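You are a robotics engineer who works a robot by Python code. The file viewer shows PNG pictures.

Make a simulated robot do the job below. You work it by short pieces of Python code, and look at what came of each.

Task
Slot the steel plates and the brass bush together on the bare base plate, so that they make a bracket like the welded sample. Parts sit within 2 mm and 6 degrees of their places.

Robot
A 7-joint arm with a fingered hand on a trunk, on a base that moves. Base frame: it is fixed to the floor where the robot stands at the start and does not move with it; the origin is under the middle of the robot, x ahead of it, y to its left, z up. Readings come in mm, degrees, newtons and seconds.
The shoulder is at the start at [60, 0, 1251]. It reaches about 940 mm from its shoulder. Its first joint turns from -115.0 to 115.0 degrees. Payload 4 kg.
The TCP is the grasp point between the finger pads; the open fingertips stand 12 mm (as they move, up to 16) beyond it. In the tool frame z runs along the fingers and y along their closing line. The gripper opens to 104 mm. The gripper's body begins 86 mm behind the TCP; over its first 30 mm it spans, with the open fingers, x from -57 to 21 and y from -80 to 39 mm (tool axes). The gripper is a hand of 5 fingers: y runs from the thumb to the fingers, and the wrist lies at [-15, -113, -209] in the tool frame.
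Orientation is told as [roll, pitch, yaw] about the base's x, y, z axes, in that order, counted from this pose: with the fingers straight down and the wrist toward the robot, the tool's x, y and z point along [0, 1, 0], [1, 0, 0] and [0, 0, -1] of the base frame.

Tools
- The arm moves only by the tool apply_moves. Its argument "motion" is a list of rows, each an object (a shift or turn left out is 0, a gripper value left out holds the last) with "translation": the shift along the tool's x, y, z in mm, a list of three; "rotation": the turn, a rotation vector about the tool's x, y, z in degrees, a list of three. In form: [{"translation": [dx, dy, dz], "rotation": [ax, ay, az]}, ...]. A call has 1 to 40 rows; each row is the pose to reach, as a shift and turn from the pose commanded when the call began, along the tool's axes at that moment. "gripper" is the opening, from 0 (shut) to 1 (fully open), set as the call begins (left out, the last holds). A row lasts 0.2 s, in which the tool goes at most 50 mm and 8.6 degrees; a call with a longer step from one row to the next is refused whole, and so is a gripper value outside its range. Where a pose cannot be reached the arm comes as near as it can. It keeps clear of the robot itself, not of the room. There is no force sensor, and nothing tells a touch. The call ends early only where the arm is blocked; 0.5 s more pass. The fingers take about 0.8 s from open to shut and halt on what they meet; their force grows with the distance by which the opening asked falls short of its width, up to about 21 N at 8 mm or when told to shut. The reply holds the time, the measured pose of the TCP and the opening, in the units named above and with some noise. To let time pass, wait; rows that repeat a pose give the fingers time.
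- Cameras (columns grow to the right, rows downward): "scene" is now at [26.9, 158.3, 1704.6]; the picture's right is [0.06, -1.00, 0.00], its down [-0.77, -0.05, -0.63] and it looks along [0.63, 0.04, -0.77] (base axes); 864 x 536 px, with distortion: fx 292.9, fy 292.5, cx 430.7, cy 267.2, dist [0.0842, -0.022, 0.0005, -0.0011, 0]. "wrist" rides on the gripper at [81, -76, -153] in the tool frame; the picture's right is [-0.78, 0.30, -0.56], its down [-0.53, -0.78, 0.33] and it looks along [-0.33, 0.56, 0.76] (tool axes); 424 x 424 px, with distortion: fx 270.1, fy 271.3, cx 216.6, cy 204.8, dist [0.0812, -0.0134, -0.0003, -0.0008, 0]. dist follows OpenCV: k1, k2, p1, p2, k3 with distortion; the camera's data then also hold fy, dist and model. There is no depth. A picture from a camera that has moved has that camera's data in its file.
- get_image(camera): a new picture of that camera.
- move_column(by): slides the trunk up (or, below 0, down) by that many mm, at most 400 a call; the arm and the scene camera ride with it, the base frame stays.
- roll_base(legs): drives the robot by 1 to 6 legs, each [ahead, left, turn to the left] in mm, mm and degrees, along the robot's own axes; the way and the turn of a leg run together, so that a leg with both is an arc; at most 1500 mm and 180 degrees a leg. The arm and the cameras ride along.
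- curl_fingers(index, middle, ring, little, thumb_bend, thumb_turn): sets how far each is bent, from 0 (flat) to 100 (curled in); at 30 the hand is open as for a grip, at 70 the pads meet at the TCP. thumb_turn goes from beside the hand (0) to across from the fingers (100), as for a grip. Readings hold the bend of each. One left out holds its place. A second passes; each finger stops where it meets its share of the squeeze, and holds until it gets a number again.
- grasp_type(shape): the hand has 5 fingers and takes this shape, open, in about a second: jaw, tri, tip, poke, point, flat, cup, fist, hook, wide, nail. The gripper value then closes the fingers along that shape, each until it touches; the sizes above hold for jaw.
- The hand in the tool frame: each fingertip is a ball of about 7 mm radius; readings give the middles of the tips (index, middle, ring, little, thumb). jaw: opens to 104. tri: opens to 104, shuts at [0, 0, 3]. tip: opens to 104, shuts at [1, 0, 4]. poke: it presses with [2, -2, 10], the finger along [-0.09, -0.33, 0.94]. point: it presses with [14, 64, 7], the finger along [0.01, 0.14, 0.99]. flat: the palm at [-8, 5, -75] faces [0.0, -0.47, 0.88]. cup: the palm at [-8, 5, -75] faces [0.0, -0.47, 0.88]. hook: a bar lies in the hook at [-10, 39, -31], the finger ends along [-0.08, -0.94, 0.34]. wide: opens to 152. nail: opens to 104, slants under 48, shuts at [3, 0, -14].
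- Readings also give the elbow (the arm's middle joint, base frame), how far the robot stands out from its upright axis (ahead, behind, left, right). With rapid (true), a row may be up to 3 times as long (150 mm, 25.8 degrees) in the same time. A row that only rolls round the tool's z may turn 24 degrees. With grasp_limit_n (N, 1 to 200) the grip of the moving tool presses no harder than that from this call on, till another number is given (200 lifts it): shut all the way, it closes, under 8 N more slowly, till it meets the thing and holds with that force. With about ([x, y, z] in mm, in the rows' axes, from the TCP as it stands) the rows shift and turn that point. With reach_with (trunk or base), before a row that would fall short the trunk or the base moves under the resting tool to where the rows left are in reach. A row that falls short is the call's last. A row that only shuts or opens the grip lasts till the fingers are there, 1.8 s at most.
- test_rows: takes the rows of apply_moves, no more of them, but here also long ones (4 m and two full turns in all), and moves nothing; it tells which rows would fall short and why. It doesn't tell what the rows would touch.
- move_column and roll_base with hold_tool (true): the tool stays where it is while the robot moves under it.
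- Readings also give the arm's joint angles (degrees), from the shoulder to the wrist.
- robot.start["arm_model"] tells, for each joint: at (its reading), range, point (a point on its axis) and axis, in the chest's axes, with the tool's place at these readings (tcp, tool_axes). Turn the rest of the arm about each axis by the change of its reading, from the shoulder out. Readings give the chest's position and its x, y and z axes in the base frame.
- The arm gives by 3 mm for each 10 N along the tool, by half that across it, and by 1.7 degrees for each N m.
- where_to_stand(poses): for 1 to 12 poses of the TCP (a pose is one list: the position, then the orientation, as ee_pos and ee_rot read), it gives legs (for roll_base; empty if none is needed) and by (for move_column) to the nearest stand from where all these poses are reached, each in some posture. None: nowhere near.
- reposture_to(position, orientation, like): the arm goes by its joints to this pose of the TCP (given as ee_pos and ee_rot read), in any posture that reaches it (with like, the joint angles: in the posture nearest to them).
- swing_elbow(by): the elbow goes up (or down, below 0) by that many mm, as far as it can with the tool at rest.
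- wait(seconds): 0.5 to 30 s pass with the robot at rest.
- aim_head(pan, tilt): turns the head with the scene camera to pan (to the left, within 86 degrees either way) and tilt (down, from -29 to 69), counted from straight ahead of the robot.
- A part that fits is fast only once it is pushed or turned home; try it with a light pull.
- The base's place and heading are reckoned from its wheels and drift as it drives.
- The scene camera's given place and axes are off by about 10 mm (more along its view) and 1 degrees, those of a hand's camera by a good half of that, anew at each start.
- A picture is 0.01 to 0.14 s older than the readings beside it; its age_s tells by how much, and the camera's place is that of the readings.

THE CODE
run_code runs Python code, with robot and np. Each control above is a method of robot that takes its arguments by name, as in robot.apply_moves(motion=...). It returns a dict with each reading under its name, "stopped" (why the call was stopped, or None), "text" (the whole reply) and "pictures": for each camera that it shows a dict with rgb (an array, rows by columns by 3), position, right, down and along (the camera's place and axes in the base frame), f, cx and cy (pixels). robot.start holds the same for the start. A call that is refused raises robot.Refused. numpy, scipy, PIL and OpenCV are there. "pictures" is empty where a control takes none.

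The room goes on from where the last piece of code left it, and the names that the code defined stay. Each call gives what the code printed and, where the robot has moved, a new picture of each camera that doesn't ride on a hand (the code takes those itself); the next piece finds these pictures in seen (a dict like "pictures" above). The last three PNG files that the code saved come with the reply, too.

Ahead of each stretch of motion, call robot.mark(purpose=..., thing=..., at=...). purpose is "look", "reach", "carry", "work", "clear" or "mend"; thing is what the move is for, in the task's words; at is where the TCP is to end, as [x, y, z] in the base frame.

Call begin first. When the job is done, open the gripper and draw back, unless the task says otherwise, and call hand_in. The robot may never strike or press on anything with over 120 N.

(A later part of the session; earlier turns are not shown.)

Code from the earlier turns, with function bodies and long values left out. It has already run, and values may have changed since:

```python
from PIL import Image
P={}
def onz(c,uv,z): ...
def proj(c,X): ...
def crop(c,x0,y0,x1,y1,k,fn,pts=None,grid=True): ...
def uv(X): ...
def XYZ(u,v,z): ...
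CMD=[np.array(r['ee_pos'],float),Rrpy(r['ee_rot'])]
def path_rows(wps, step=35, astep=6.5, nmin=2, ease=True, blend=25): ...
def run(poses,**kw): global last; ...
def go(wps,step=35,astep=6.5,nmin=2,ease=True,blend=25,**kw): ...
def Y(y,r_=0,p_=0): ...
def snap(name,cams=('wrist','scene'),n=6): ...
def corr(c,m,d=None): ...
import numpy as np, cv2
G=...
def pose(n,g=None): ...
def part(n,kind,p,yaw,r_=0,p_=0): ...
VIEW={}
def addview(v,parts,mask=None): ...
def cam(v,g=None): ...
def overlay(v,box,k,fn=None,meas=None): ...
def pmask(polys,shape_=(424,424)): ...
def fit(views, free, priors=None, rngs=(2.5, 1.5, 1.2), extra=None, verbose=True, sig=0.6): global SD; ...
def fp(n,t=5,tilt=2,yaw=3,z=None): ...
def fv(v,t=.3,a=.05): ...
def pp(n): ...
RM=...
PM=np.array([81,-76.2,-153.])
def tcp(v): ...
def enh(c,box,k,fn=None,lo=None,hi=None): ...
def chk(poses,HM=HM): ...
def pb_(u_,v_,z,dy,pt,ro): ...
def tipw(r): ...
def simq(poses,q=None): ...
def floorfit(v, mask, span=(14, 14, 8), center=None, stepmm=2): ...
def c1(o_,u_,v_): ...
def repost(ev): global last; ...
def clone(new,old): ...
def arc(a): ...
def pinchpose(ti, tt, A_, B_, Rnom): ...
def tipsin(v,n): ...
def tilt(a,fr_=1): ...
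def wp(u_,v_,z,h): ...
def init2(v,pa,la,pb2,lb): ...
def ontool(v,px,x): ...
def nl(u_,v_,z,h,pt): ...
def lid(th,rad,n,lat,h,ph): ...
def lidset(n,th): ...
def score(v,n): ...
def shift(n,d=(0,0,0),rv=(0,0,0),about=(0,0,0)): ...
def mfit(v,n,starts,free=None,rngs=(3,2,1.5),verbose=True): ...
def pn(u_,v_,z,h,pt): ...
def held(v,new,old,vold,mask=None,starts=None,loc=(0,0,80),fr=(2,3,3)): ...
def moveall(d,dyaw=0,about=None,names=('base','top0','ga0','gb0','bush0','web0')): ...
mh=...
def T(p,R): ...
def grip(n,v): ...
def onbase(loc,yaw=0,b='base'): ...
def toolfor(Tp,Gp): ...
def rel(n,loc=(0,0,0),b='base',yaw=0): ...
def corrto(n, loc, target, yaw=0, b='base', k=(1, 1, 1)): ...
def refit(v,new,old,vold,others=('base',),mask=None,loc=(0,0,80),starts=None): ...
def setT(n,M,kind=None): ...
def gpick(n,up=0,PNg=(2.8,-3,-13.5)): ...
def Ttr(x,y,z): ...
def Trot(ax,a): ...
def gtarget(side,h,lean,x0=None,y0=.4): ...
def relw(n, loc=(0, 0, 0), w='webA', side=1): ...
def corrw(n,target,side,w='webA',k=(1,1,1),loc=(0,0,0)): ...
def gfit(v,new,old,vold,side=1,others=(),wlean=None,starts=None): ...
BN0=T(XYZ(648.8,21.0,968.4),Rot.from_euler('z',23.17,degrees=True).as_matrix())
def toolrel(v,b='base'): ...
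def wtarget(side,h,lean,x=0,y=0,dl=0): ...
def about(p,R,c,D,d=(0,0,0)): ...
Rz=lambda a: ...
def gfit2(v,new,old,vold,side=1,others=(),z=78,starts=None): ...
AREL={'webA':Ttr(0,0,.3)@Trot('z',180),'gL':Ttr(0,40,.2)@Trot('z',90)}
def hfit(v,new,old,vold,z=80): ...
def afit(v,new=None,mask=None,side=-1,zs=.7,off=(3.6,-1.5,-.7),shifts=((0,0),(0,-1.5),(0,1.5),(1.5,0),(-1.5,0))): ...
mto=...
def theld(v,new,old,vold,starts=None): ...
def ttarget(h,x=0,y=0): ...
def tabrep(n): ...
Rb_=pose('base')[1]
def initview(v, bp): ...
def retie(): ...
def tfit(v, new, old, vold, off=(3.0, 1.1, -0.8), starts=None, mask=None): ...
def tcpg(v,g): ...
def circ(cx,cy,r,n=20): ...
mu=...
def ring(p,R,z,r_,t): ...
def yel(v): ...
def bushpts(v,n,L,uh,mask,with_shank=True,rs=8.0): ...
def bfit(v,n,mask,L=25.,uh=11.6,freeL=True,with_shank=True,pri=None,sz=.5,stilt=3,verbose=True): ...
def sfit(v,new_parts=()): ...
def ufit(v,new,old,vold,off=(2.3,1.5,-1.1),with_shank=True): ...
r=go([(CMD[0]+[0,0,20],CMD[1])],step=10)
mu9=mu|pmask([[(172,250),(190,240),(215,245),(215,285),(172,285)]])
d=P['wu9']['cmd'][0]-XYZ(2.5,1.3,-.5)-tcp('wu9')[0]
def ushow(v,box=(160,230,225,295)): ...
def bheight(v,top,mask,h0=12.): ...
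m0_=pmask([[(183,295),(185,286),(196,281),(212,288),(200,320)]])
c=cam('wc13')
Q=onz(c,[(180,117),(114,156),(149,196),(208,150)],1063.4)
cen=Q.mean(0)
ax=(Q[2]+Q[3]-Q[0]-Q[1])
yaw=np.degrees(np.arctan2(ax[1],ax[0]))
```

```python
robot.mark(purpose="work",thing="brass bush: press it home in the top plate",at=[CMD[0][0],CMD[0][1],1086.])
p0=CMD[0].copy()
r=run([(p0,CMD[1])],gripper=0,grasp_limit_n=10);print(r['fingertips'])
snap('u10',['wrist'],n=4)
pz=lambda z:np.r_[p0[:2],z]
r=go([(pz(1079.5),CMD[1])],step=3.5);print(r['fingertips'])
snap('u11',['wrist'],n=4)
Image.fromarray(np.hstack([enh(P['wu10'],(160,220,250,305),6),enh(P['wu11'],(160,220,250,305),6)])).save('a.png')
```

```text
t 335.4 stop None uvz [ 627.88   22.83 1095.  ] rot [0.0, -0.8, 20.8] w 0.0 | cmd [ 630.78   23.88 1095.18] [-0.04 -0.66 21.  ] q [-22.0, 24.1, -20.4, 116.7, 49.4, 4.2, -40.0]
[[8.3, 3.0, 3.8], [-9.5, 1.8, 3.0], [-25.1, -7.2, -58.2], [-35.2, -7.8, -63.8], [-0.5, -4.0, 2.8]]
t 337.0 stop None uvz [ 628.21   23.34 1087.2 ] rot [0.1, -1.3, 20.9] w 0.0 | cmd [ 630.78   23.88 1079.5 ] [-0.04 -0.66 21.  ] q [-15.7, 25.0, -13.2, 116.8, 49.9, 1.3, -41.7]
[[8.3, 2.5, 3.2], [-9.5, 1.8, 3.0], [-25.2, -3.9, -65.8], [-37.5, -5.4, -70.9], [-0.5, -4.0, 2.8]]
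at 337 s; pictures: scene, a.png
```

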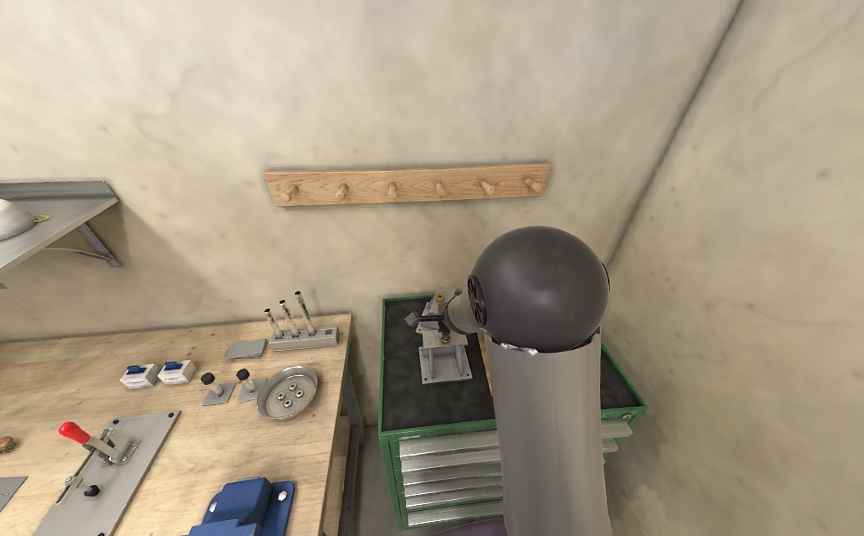

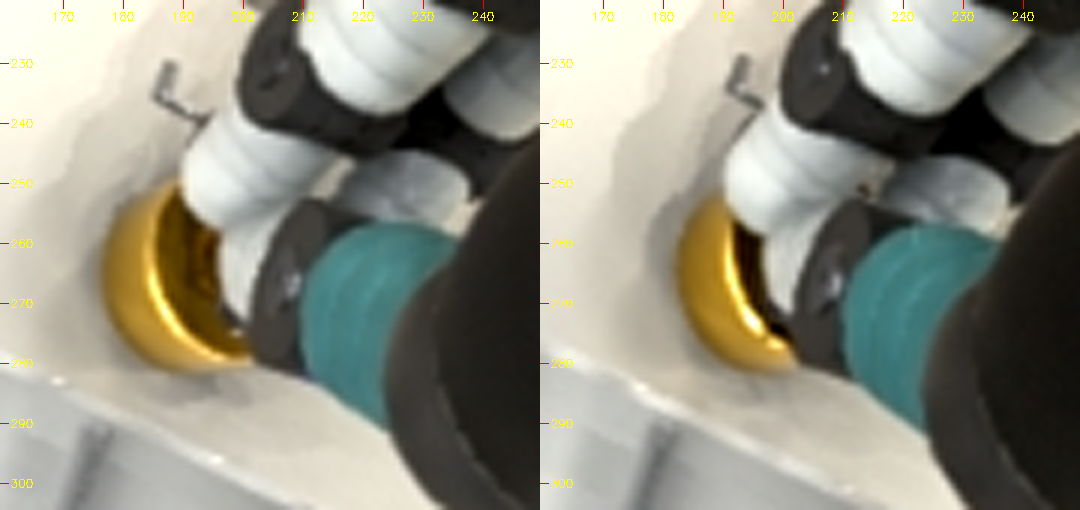

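```python
robot.mark(purpose="clear",thing="brass bush",at=list(pz(1110)))
r=go([(pz(1095.2),CMD[1])],step=7)
r=go([(pz(1110),CMD[1])],step=8,gripper=1.0)
snap('u12',['wrist','scene']);print(r['fingertips'])
mu12=mto|pmask([[(162,250),(180,240),(205,245),(205,288),(162,288)]])
addview('wu12',['topA'],mu12);d=P['wu12']['cmd'][0]-XYZ(3,1.2,-.8)-tcp('wu12')[0]
for i in range(3): G['wu12_%d'%i]=d[i]
sfit('wu12');clone('topC','topA');VIEW['wu12']['parts']=['topC','base']+list(AREL)
fit(['wu12'],fp('topC',1,.3,.5,z=.3),rngs=(2,1.5,1.2));print('top',rel('topC'))
print(bheight('wu12','topC',np.zeros((424,424),np.uint8)))
Image.fromarray(ushow('wu12',(152,232,217,297))).save('a.png');overlay('wu12',(40,150,280,390),4.2,'b.png')
```

```text
t 338.1 stop None uvz [ 630.46   22.25 1094.9 ] rot [-0.1, -0.8, 20.9] w 0.0 | cmd [ 630.78   23.88 1095.2 ] [-0.04 -0.66 21.  ] q [-21.8, 24.2, -20.3, 116.5, 49.1, 4.4, -39.8]
t 339.2 stop None uvz [ 627.87   21.3  1110.4 ] rot [-0.1, -0.8, 20.9] w 96.5 | cmd [ 630.78   23.88 1110.  ] [-0.04 -0.66 21.  ] q [-27.6, 23.1, -27.1, 116.2, 46.9, 7.4, -36.8]
[[9.6, 58.5, 3.2], [-7.9, 58.9, 3.4], [-25.0, -7.2, -54.7], [-35.5, -7.6, -60.9], [-0.5, -58.6, 0.9]]
{'wu12': (728, 0.17)}
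cmd-true [ 2.56  2.01 -0.37]
{'wu12': (727, 0.16)}
top (array([ 0.3 ,  0.45, 94.69]), array([-0.07, -0.3 , -0.09]))
[[ 2.1  -2.36  8.99]
 [ 1.75 -1.95  9.99]
 [ 1.37 -1.54 10.99]
 [ 1.01 -1.13 11.99]
 [ 0.65 -0.73 13.  ]
 [ 0.28 -0.32 14.  ]
 [-0.08  0.08 15.  ]
 [-0.45  0.5  16.  ]
 [-0.79  0.89 17.01]
 [-1.15  1.29 18.01]]
at 341 s; pictures: scene, a.png, b.png
```

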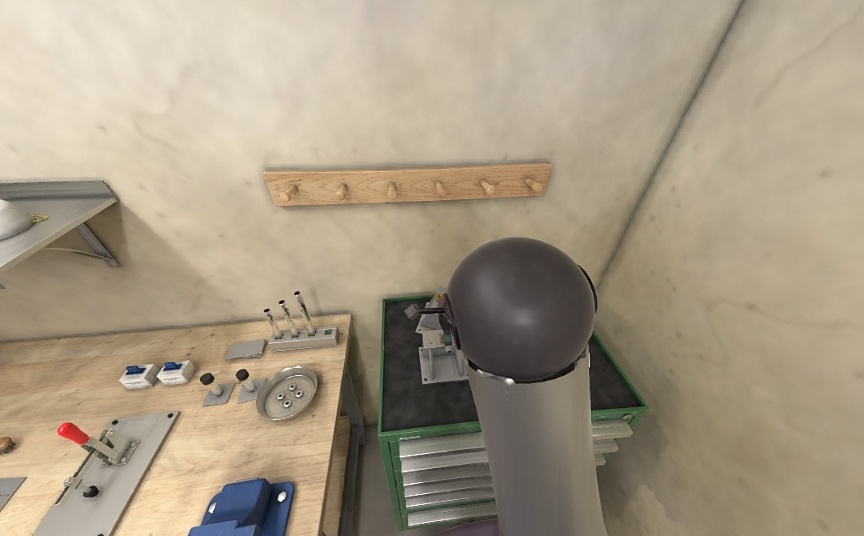

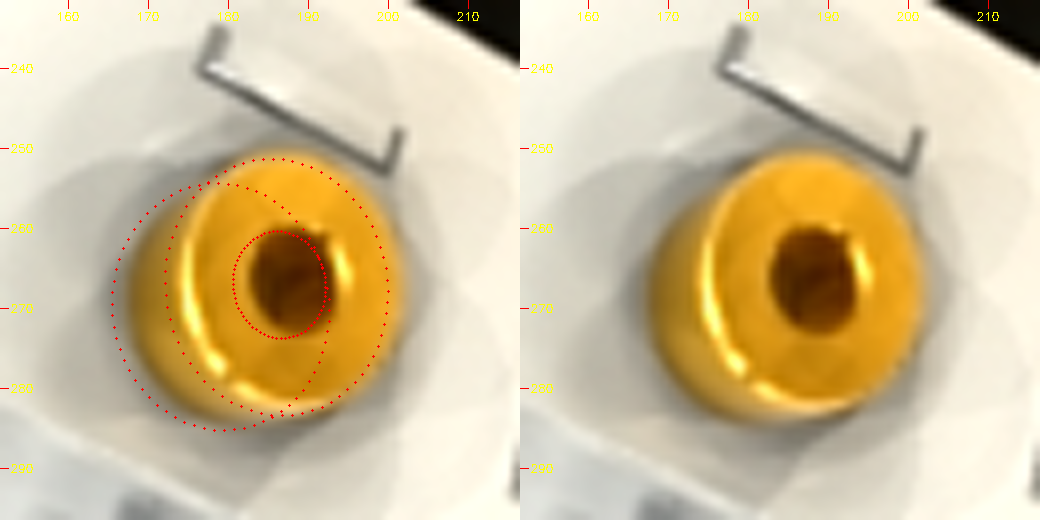

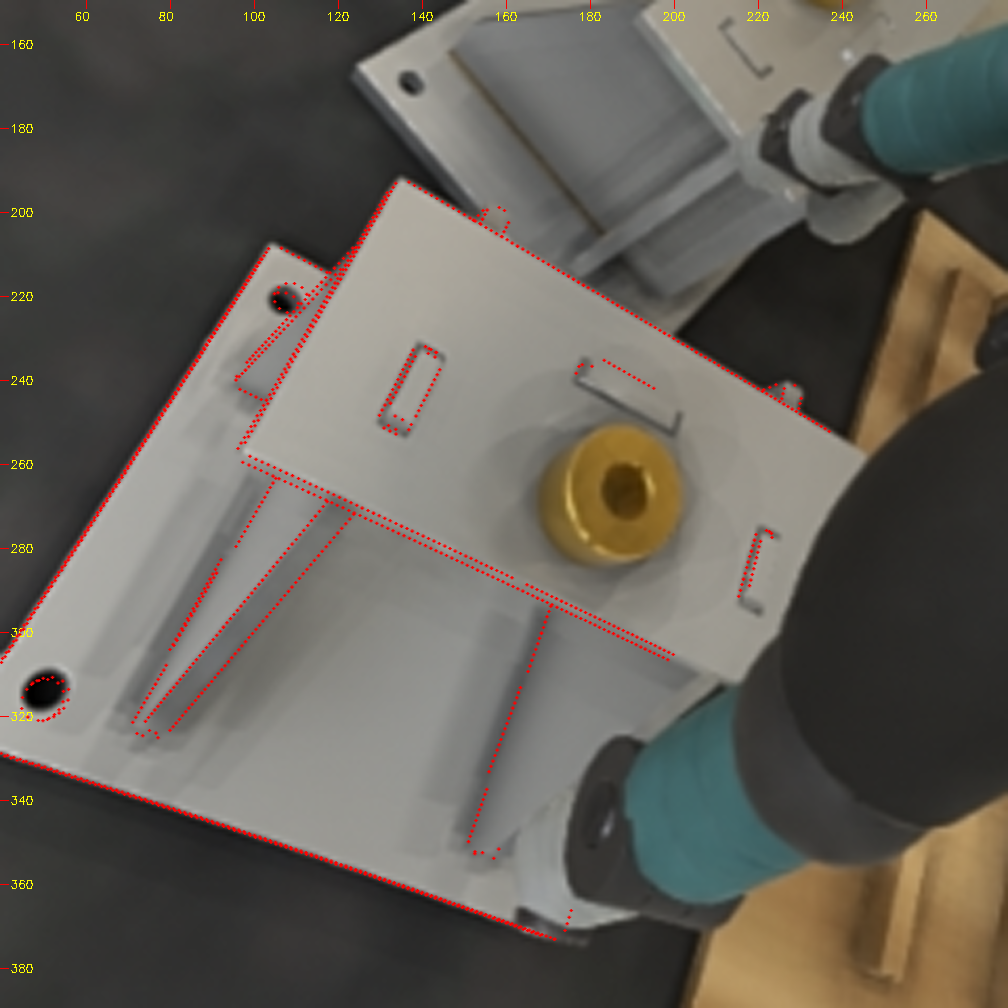

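```python
def predcam(p,R):
    c=dict(P['wu12']);Rc_=R@RM;c['position']=p+R@PM;c['right'],c['down'],c['along']=Rc_.T
    return corr(c,np.array([G['mw%d'%i] for i in range(6)]))
Xb=(T(*pose('topA'))@[-23,0,7,1])[:3];Xs=(T(*pose('topS'))@[-23,0,7,1])[:3];Xbase=(BN0@[-85,0,0,1])[:3]
for uvz,yaw,pt in[((500,-20,1080),21,-25),((490,-40,1075),21,-25),((480,-30,1070),21,-30),((500,-50,1075),23,-20),((470,-40,1060),21,-30)]:
    p=XYZ(*uvz);R=Y(yaw,0,pt);c=predcam(p,R);d=Xb-c['position']
    ps=path_rows([(p,R)],step=30)
    print(uvz,pt,proj(c,np.array([Xb,Xs,Xbase])).round(0).tolist(),'dist',np.linalg.norm(d).round(),'elev',np.degrees(np.arcsin(-d[2]/np.linalg.norm(d))).round(),'wrist',uv(p+R@[-15,-113,-209]).round(),simq(ps)[0],simq(ps)[1][-1])
```

```text
(500, -20, 1080) -25 [[176.0, 150.0], [195.0, 108.0], [110.0, 251.0]] dist 283.0 elev 24.0 wrist [ 309.  -27. 1222.] [ 36.6  26.6  33.  153.    3.2 -57.6 -16.2] [ 272. -108. 1560.]
(490, -40, 1075) -25 [[164.0, 130.0], [187.0, 95.0], [97.0, 231.0]] dist 288.0 elev 23.0 wrist [ 299.  -47. 1217.] [ 45.7  29.   34.  154.   -4.5 -58.2 -17.6] [ 265. -135. 1554.]
(480, -30, 1070) -30 [[169.0, 138.0], [185.0, 109.0], [106.0, 236.0]] dist 300.0 elev 18.0 wrist [ 277.  -36. 1194.] [ 39.5  38.1  28.3 156.6  -6.4 -75.1 -19.7] [ 313. -152. 1523.]
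(500, -50, 1075) -20 [[164.0, 121.0], [196.0, 82.0], [93.0, 223.0]] dist 277.0 elev 26.0 wrist [ 322.  -63. 1233.] [ 57.1  26.4  43.2 149.8  -5.7 -43.4 -19.9] [ 231. -144. 1561.]
(470, -40, 1060) -30 [[168.0, 122.0], [183.0, 98.0], [104.0, 219.0]] dist 306.0 elev 16.0 wrist [ 267.  -46. 1184.] [ 43.5  42.7  25.8 157.1 -12.6 -78.1 -22.2] [ 318. -178. 1505.]
at 341 s; pictures: none, as the robot has not moved
```

```python
for uvz,yaw,pt in[((545,-140,1085),50,-20),((545,-130,1085),45,-22),((540,-150,1080),50,-24),((550,-120,1085),40,-22)]:
    p=XYZ(*uvz);R=Y(yaw,0,pt);c=predcam(p,R);d=Xb-c['position']
    ps=path_rows([(XYZ(600,-30,1125),Y(30,0,-6)),(p,R)],step=30);q,el=simq(ps)
    print(uvz,pt,proj(c,np.array([Xb,Xs,Xbase])).round(0).tolist(),'dist',np.linalg.norm(d).round(),'elev',np.degrees(np.arcsin(-d[2]/np.linalg.norm(d))).round(),'wrist',uv(p+R@[-15,-113,-209]).round(),q,el[-1])
```

```text
(545, -140, 1085) -20 [[132.0, 97.0], [212.0, 105.0], [37.0, 177.0]] dist 300.0 elev 26.0 wrist [ 393. -233. 1243.] [ 96.7  57.2  68.8 123.9  20.5  10.1 -97.5] [ 110. -305. 1437.]
(545, -130, 1085) -22 [[122.0, 103.0], [199.0, 105.0], [25.0, 191.0]] dist 290.0 elev 26.0 wrist [ 380. -211. 1236.] [ 98.7  61.1  71.7 128.3  16.4   1.  -92.7] [  99. -316. 1417.]
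(540, -150, 1080) -24 [[126.0, 94.0], [202.0, 108.0], [30.0, 173.0]] dist 310.0 elev 22.0 wrist [ 378. -247. 1225.] [101.1  64.3  69.9 123.9  14.8  10.7 -98.2] [  84. -322. 1400.]
(550, -120, 1085) -22 [[112.0, 107.0], [189.0, 100.0], [13.0, 206.0]] dist 274.0 elev 28.0 wrist [ 379. -186. 1236.] [ 96.8  61.1  72.6 131.3  14.8  -8.  -87.1] [ 108. -317. 1417.]
at 341 s; pictures: none, as the robot has not moved
```

```python
p=XYZ(548,-132,1090);R=Y(50,0,-19)
ps=path_rows([(XYZ(600,-35,1122),Y(31,0,-7)),(p,R)],step=32,blend=20)
robot.mark(purpose="clear",thing="the finished bracket",at=list(p))
r=run(ps);print(uv(np.array(r['elbow'])))
snap('v1',['wrist','scene'],n=12)
addview('wv1',['topA','topS','base']+list(AREL),mto)
overlay('wv1',(0,40,280,280),3.7,'a.png');enh(P['wv1'],(0,40,280,280),3.7,'b.png')
```

```text
t 344.2 stop None uvz [ 545.11 -135.17 1089.8 ] rot [-0.1, -18.9, 50.0] w 96.6 | cmd [ 548. -132. 1090.] [ -0. -19.  50.] q [96.2, 55.9, 69.9, 124.6, 15.1, 9.3, -90.4]
[ 115.7  -301.44 1443.  ]
at 347 s; pictures: scene, a.png, b.png
```

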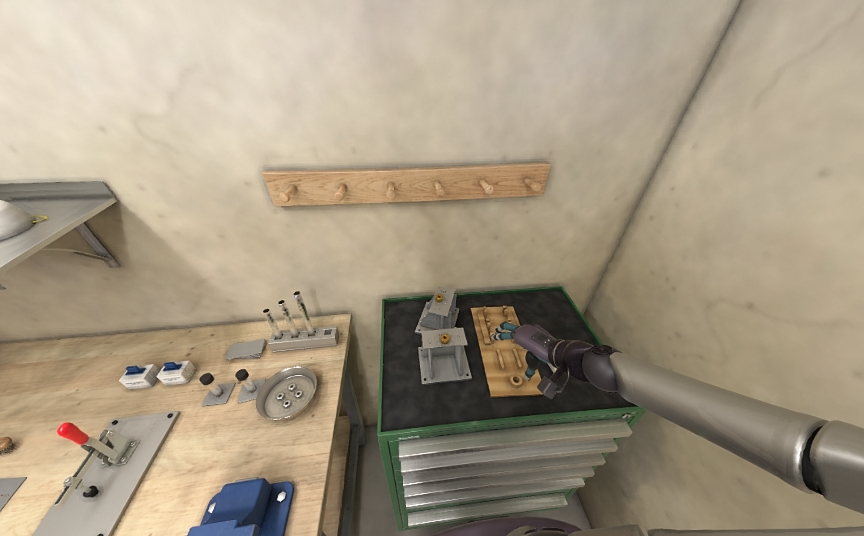

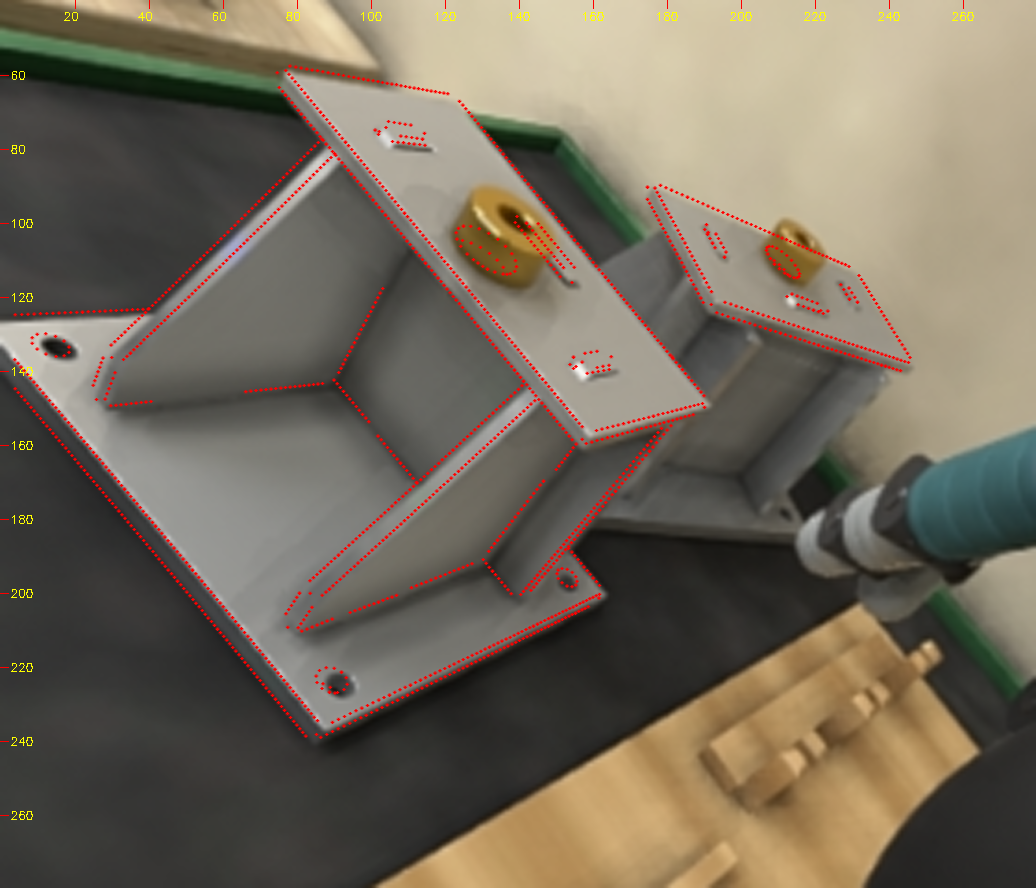

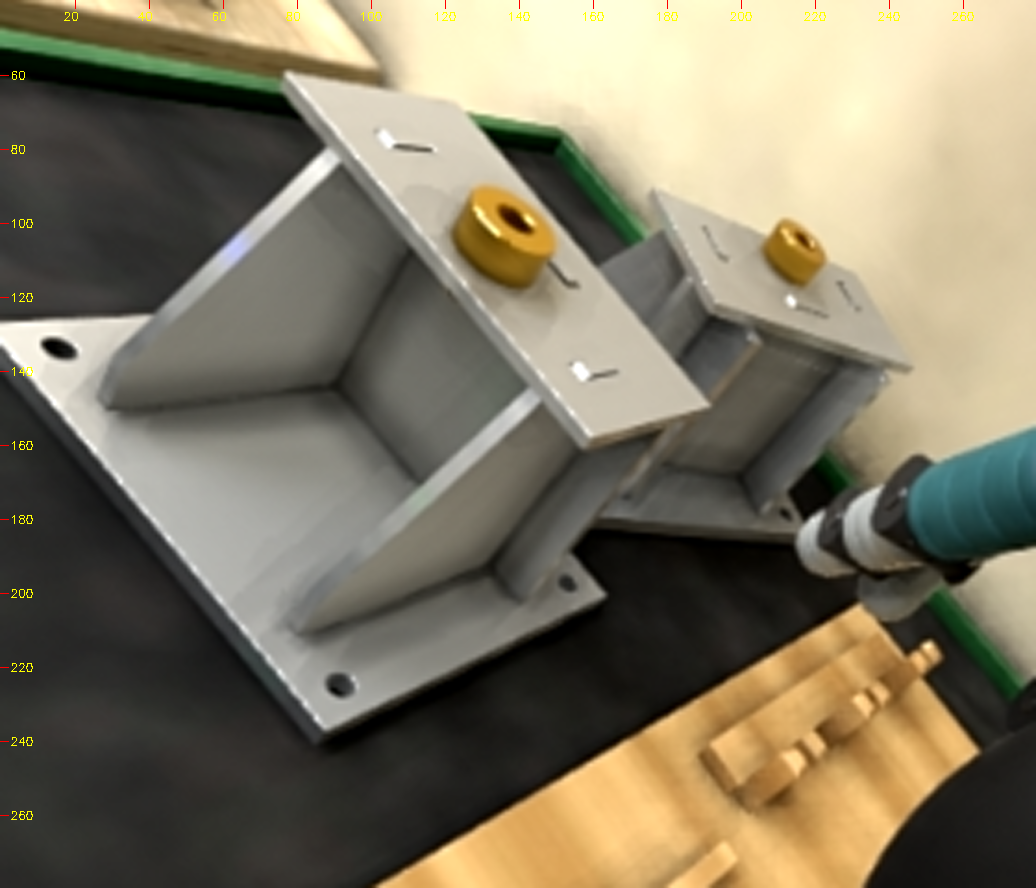

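```python
mv=mto|pmask([[(118,100),(128,86),(152,100),(148,120),(130,118)],[(203,106),(210,96),(226,108),(220,120)]])
VIEW['wv1']=dict(parts=['topA','base']+list(AREL),mask=mv);fit(['wv1'],fv('wv1',2.5,.3),rngs=(4,3,2,1.5))
clone('topD','topA');VIEW['wv1']['parts']=['topD','topS','base']+list(AREL)
fit(['wv1'],{**fp('topD',1,.5,.5),**fp('topS',3,.2,1,z=1)},rngs=(3,2,1.5,1.2));print('top',rel('topD'));pp('topS')
z0=np.zeros((424,424),np.uint8)
for top in('topD','topS'):
    o=bheight('wv1',top,z0);i=np.argmin(np.hypot(o[:,0],o[:,1]));print(top,o[max(0,i-1):i+2].tolist())
def ush(v,top,box,k):
    a=enh(P[v],box,k).copy();b=a.copy();p_,R_=pose(top);p_=p_+R_@[-23,0,0]
    for z,r_,col in((12,12,(255,0,0)),(0,12,(0,0,255))):
        for p in proj(cam(v),ring(p_,R_,z,r_,np.linspace(0,6.28,70))): cv2.circle(a,(int((p[0]-box[0]+.5)*k),int((p[1]-box[1]+.5)*k)),1,col,-1)
    return np.hstack([a,b])
Image.fromarray(np.vstack([ush('wv1','topD',(114,83,159,128),12),ush('wv1','topS',(199,93,229,123),18)])).save('a.png');overlay('wv1',(65,50,255,170),5.4,'b.png')
```

```text
{'wv1': (1027, 0.24)}
{'wv1': (1190, 0.2)}
top (array([ 0.17,  0.43, 94.85]), array([ 0.02, -0.39,  0.03]))
topS uvz [ 776.71   -8.08 1063.43] rpy [  0.06  -0.04 -88.73] sd [1.06 1.01 0.6  0.14 0.16 0.33]
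topD [[1.75, 0.14, 11.99], [0.21000000000000085, -0.87, 13.0], [-1.3500000000000014, -1.88, 14.01]]
topS [[-2.5, 3.14, 11.0], [-0.5300000000000011, 0.93, 12.0], [1.370000000000001, -1.18, 13.0]]
at 347 s; pictures: a.png, b.png
```

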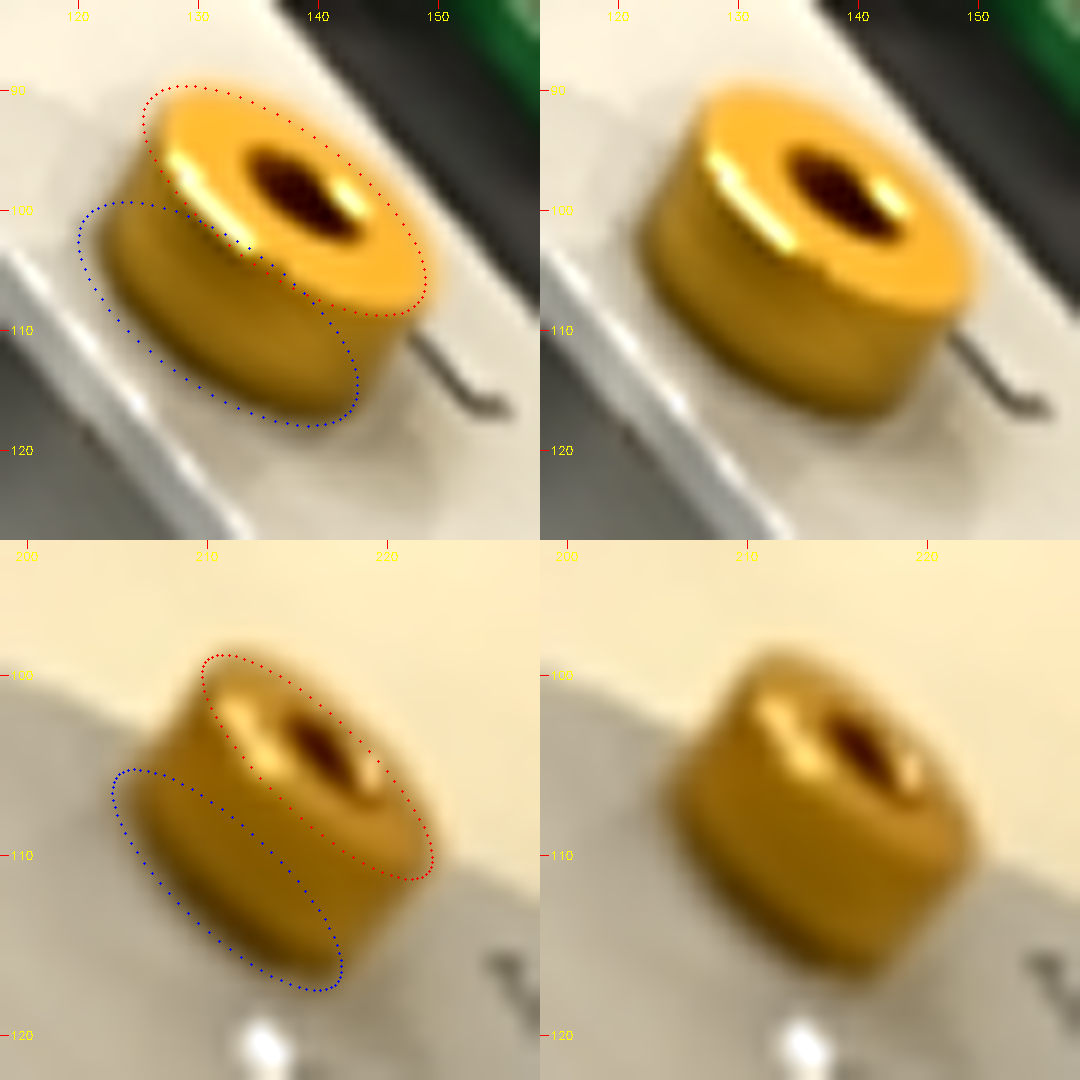

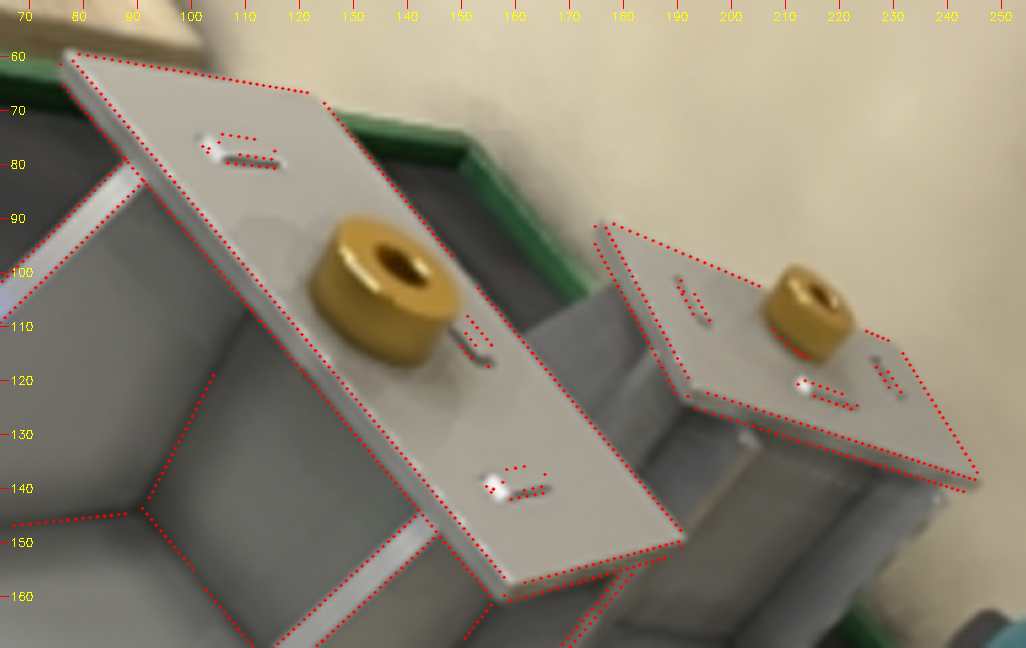

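```python
p=XYZ(540,-165,1200);R=Y(42,0,-10)
ps=path_rows([(p,R)],step=30);print(simq(ps)[0])
robot.mark(purpose="clear",thing="the finished bracket",at=list(p))
r=run(ps)
snap('v2',['wrist','scene'],n=8)
addview('wv2',['topA','base']+list(AREL),mto);fit(['wv2'],fv('wv2',2.5,.3),rngs=(4,3,2,1.5))
a=crop(P['sv2'],370,270,660,430,3.5,None);b=crop(P['s1'],370,150,700,400,3,None)
Image.fromarray(a).save('a.png');Image.fromarray(b).save('b.png');enh(P['wv2'],(0,0,424,424),2.3,'c.png')
```

```text
[103.7  25.6  77.5 117.8  24.7  27.6 -72.7]
t 348.4 stop None uvz [ 537.08 -166.68 1198.8 ] rot [0.0, -10.3, 41.9] w 96.6 | cmd [ 540. -165. 1200.] [  0. -10.  42.] q [105.6, 26.8, 79.1, 118.6, 23.2, 27.0, -72.2]
{'wv2': (704, 0.24)}
at 350 s; pictures: scene, a.png, b.png, c.png
```

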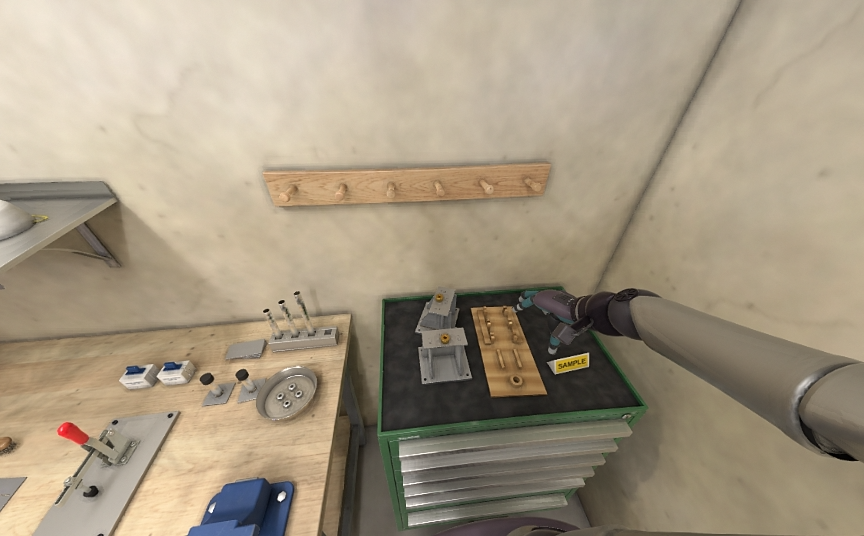

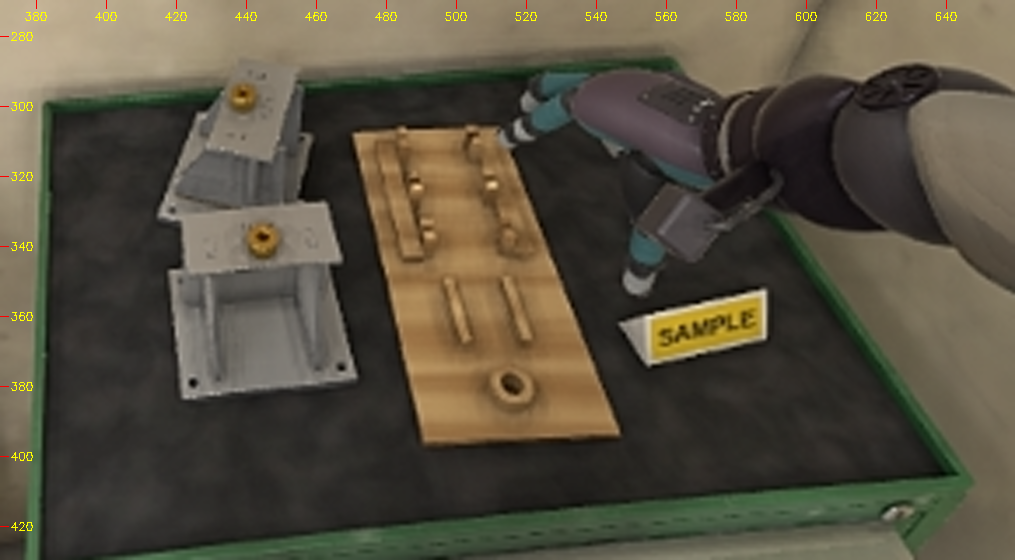

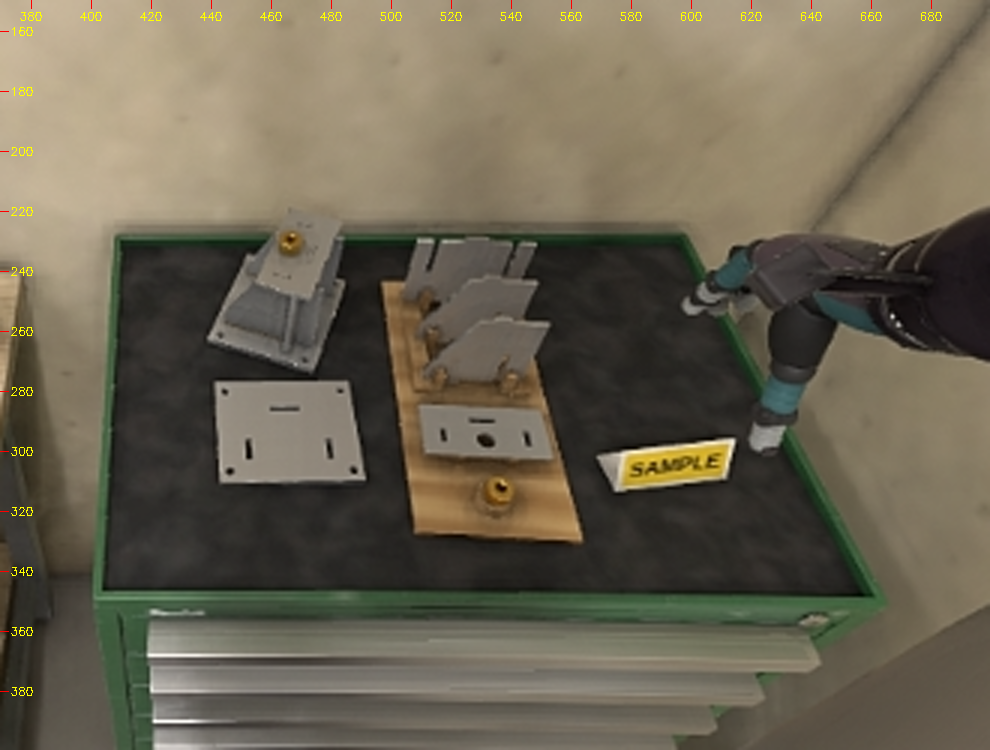

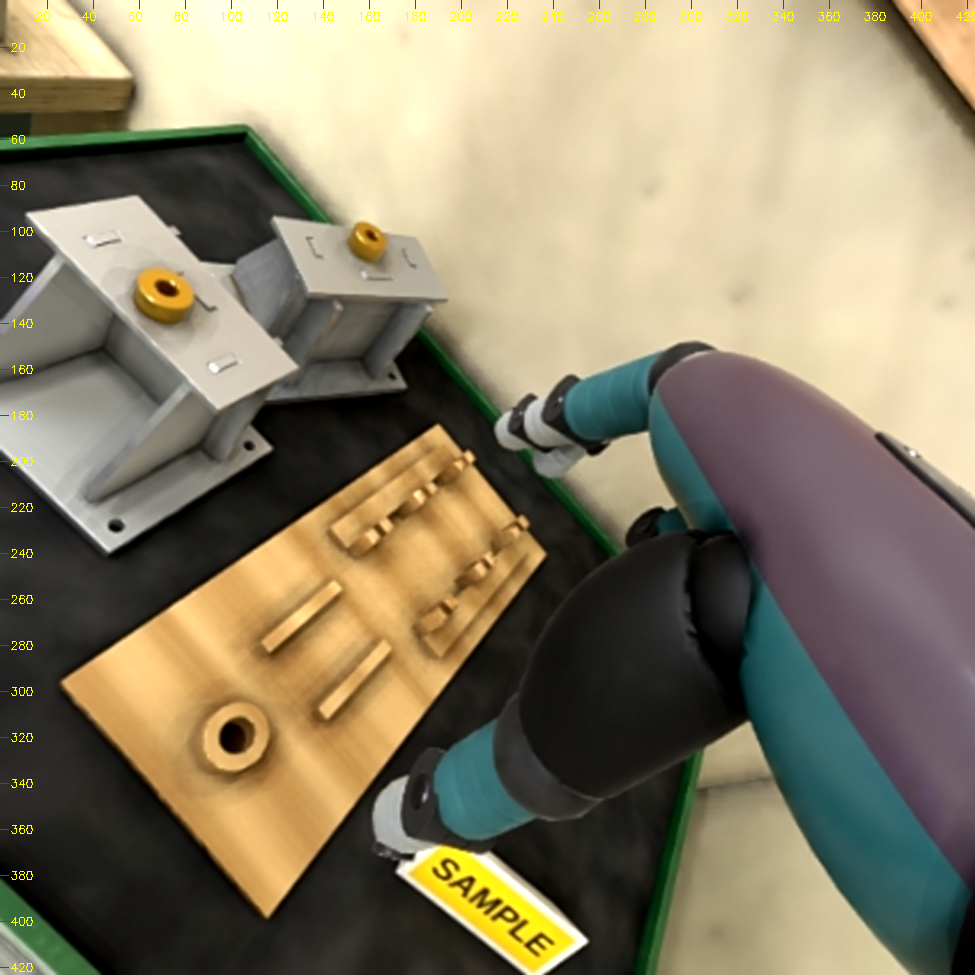

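Request:
hand_in()

```text
Handed in.
```

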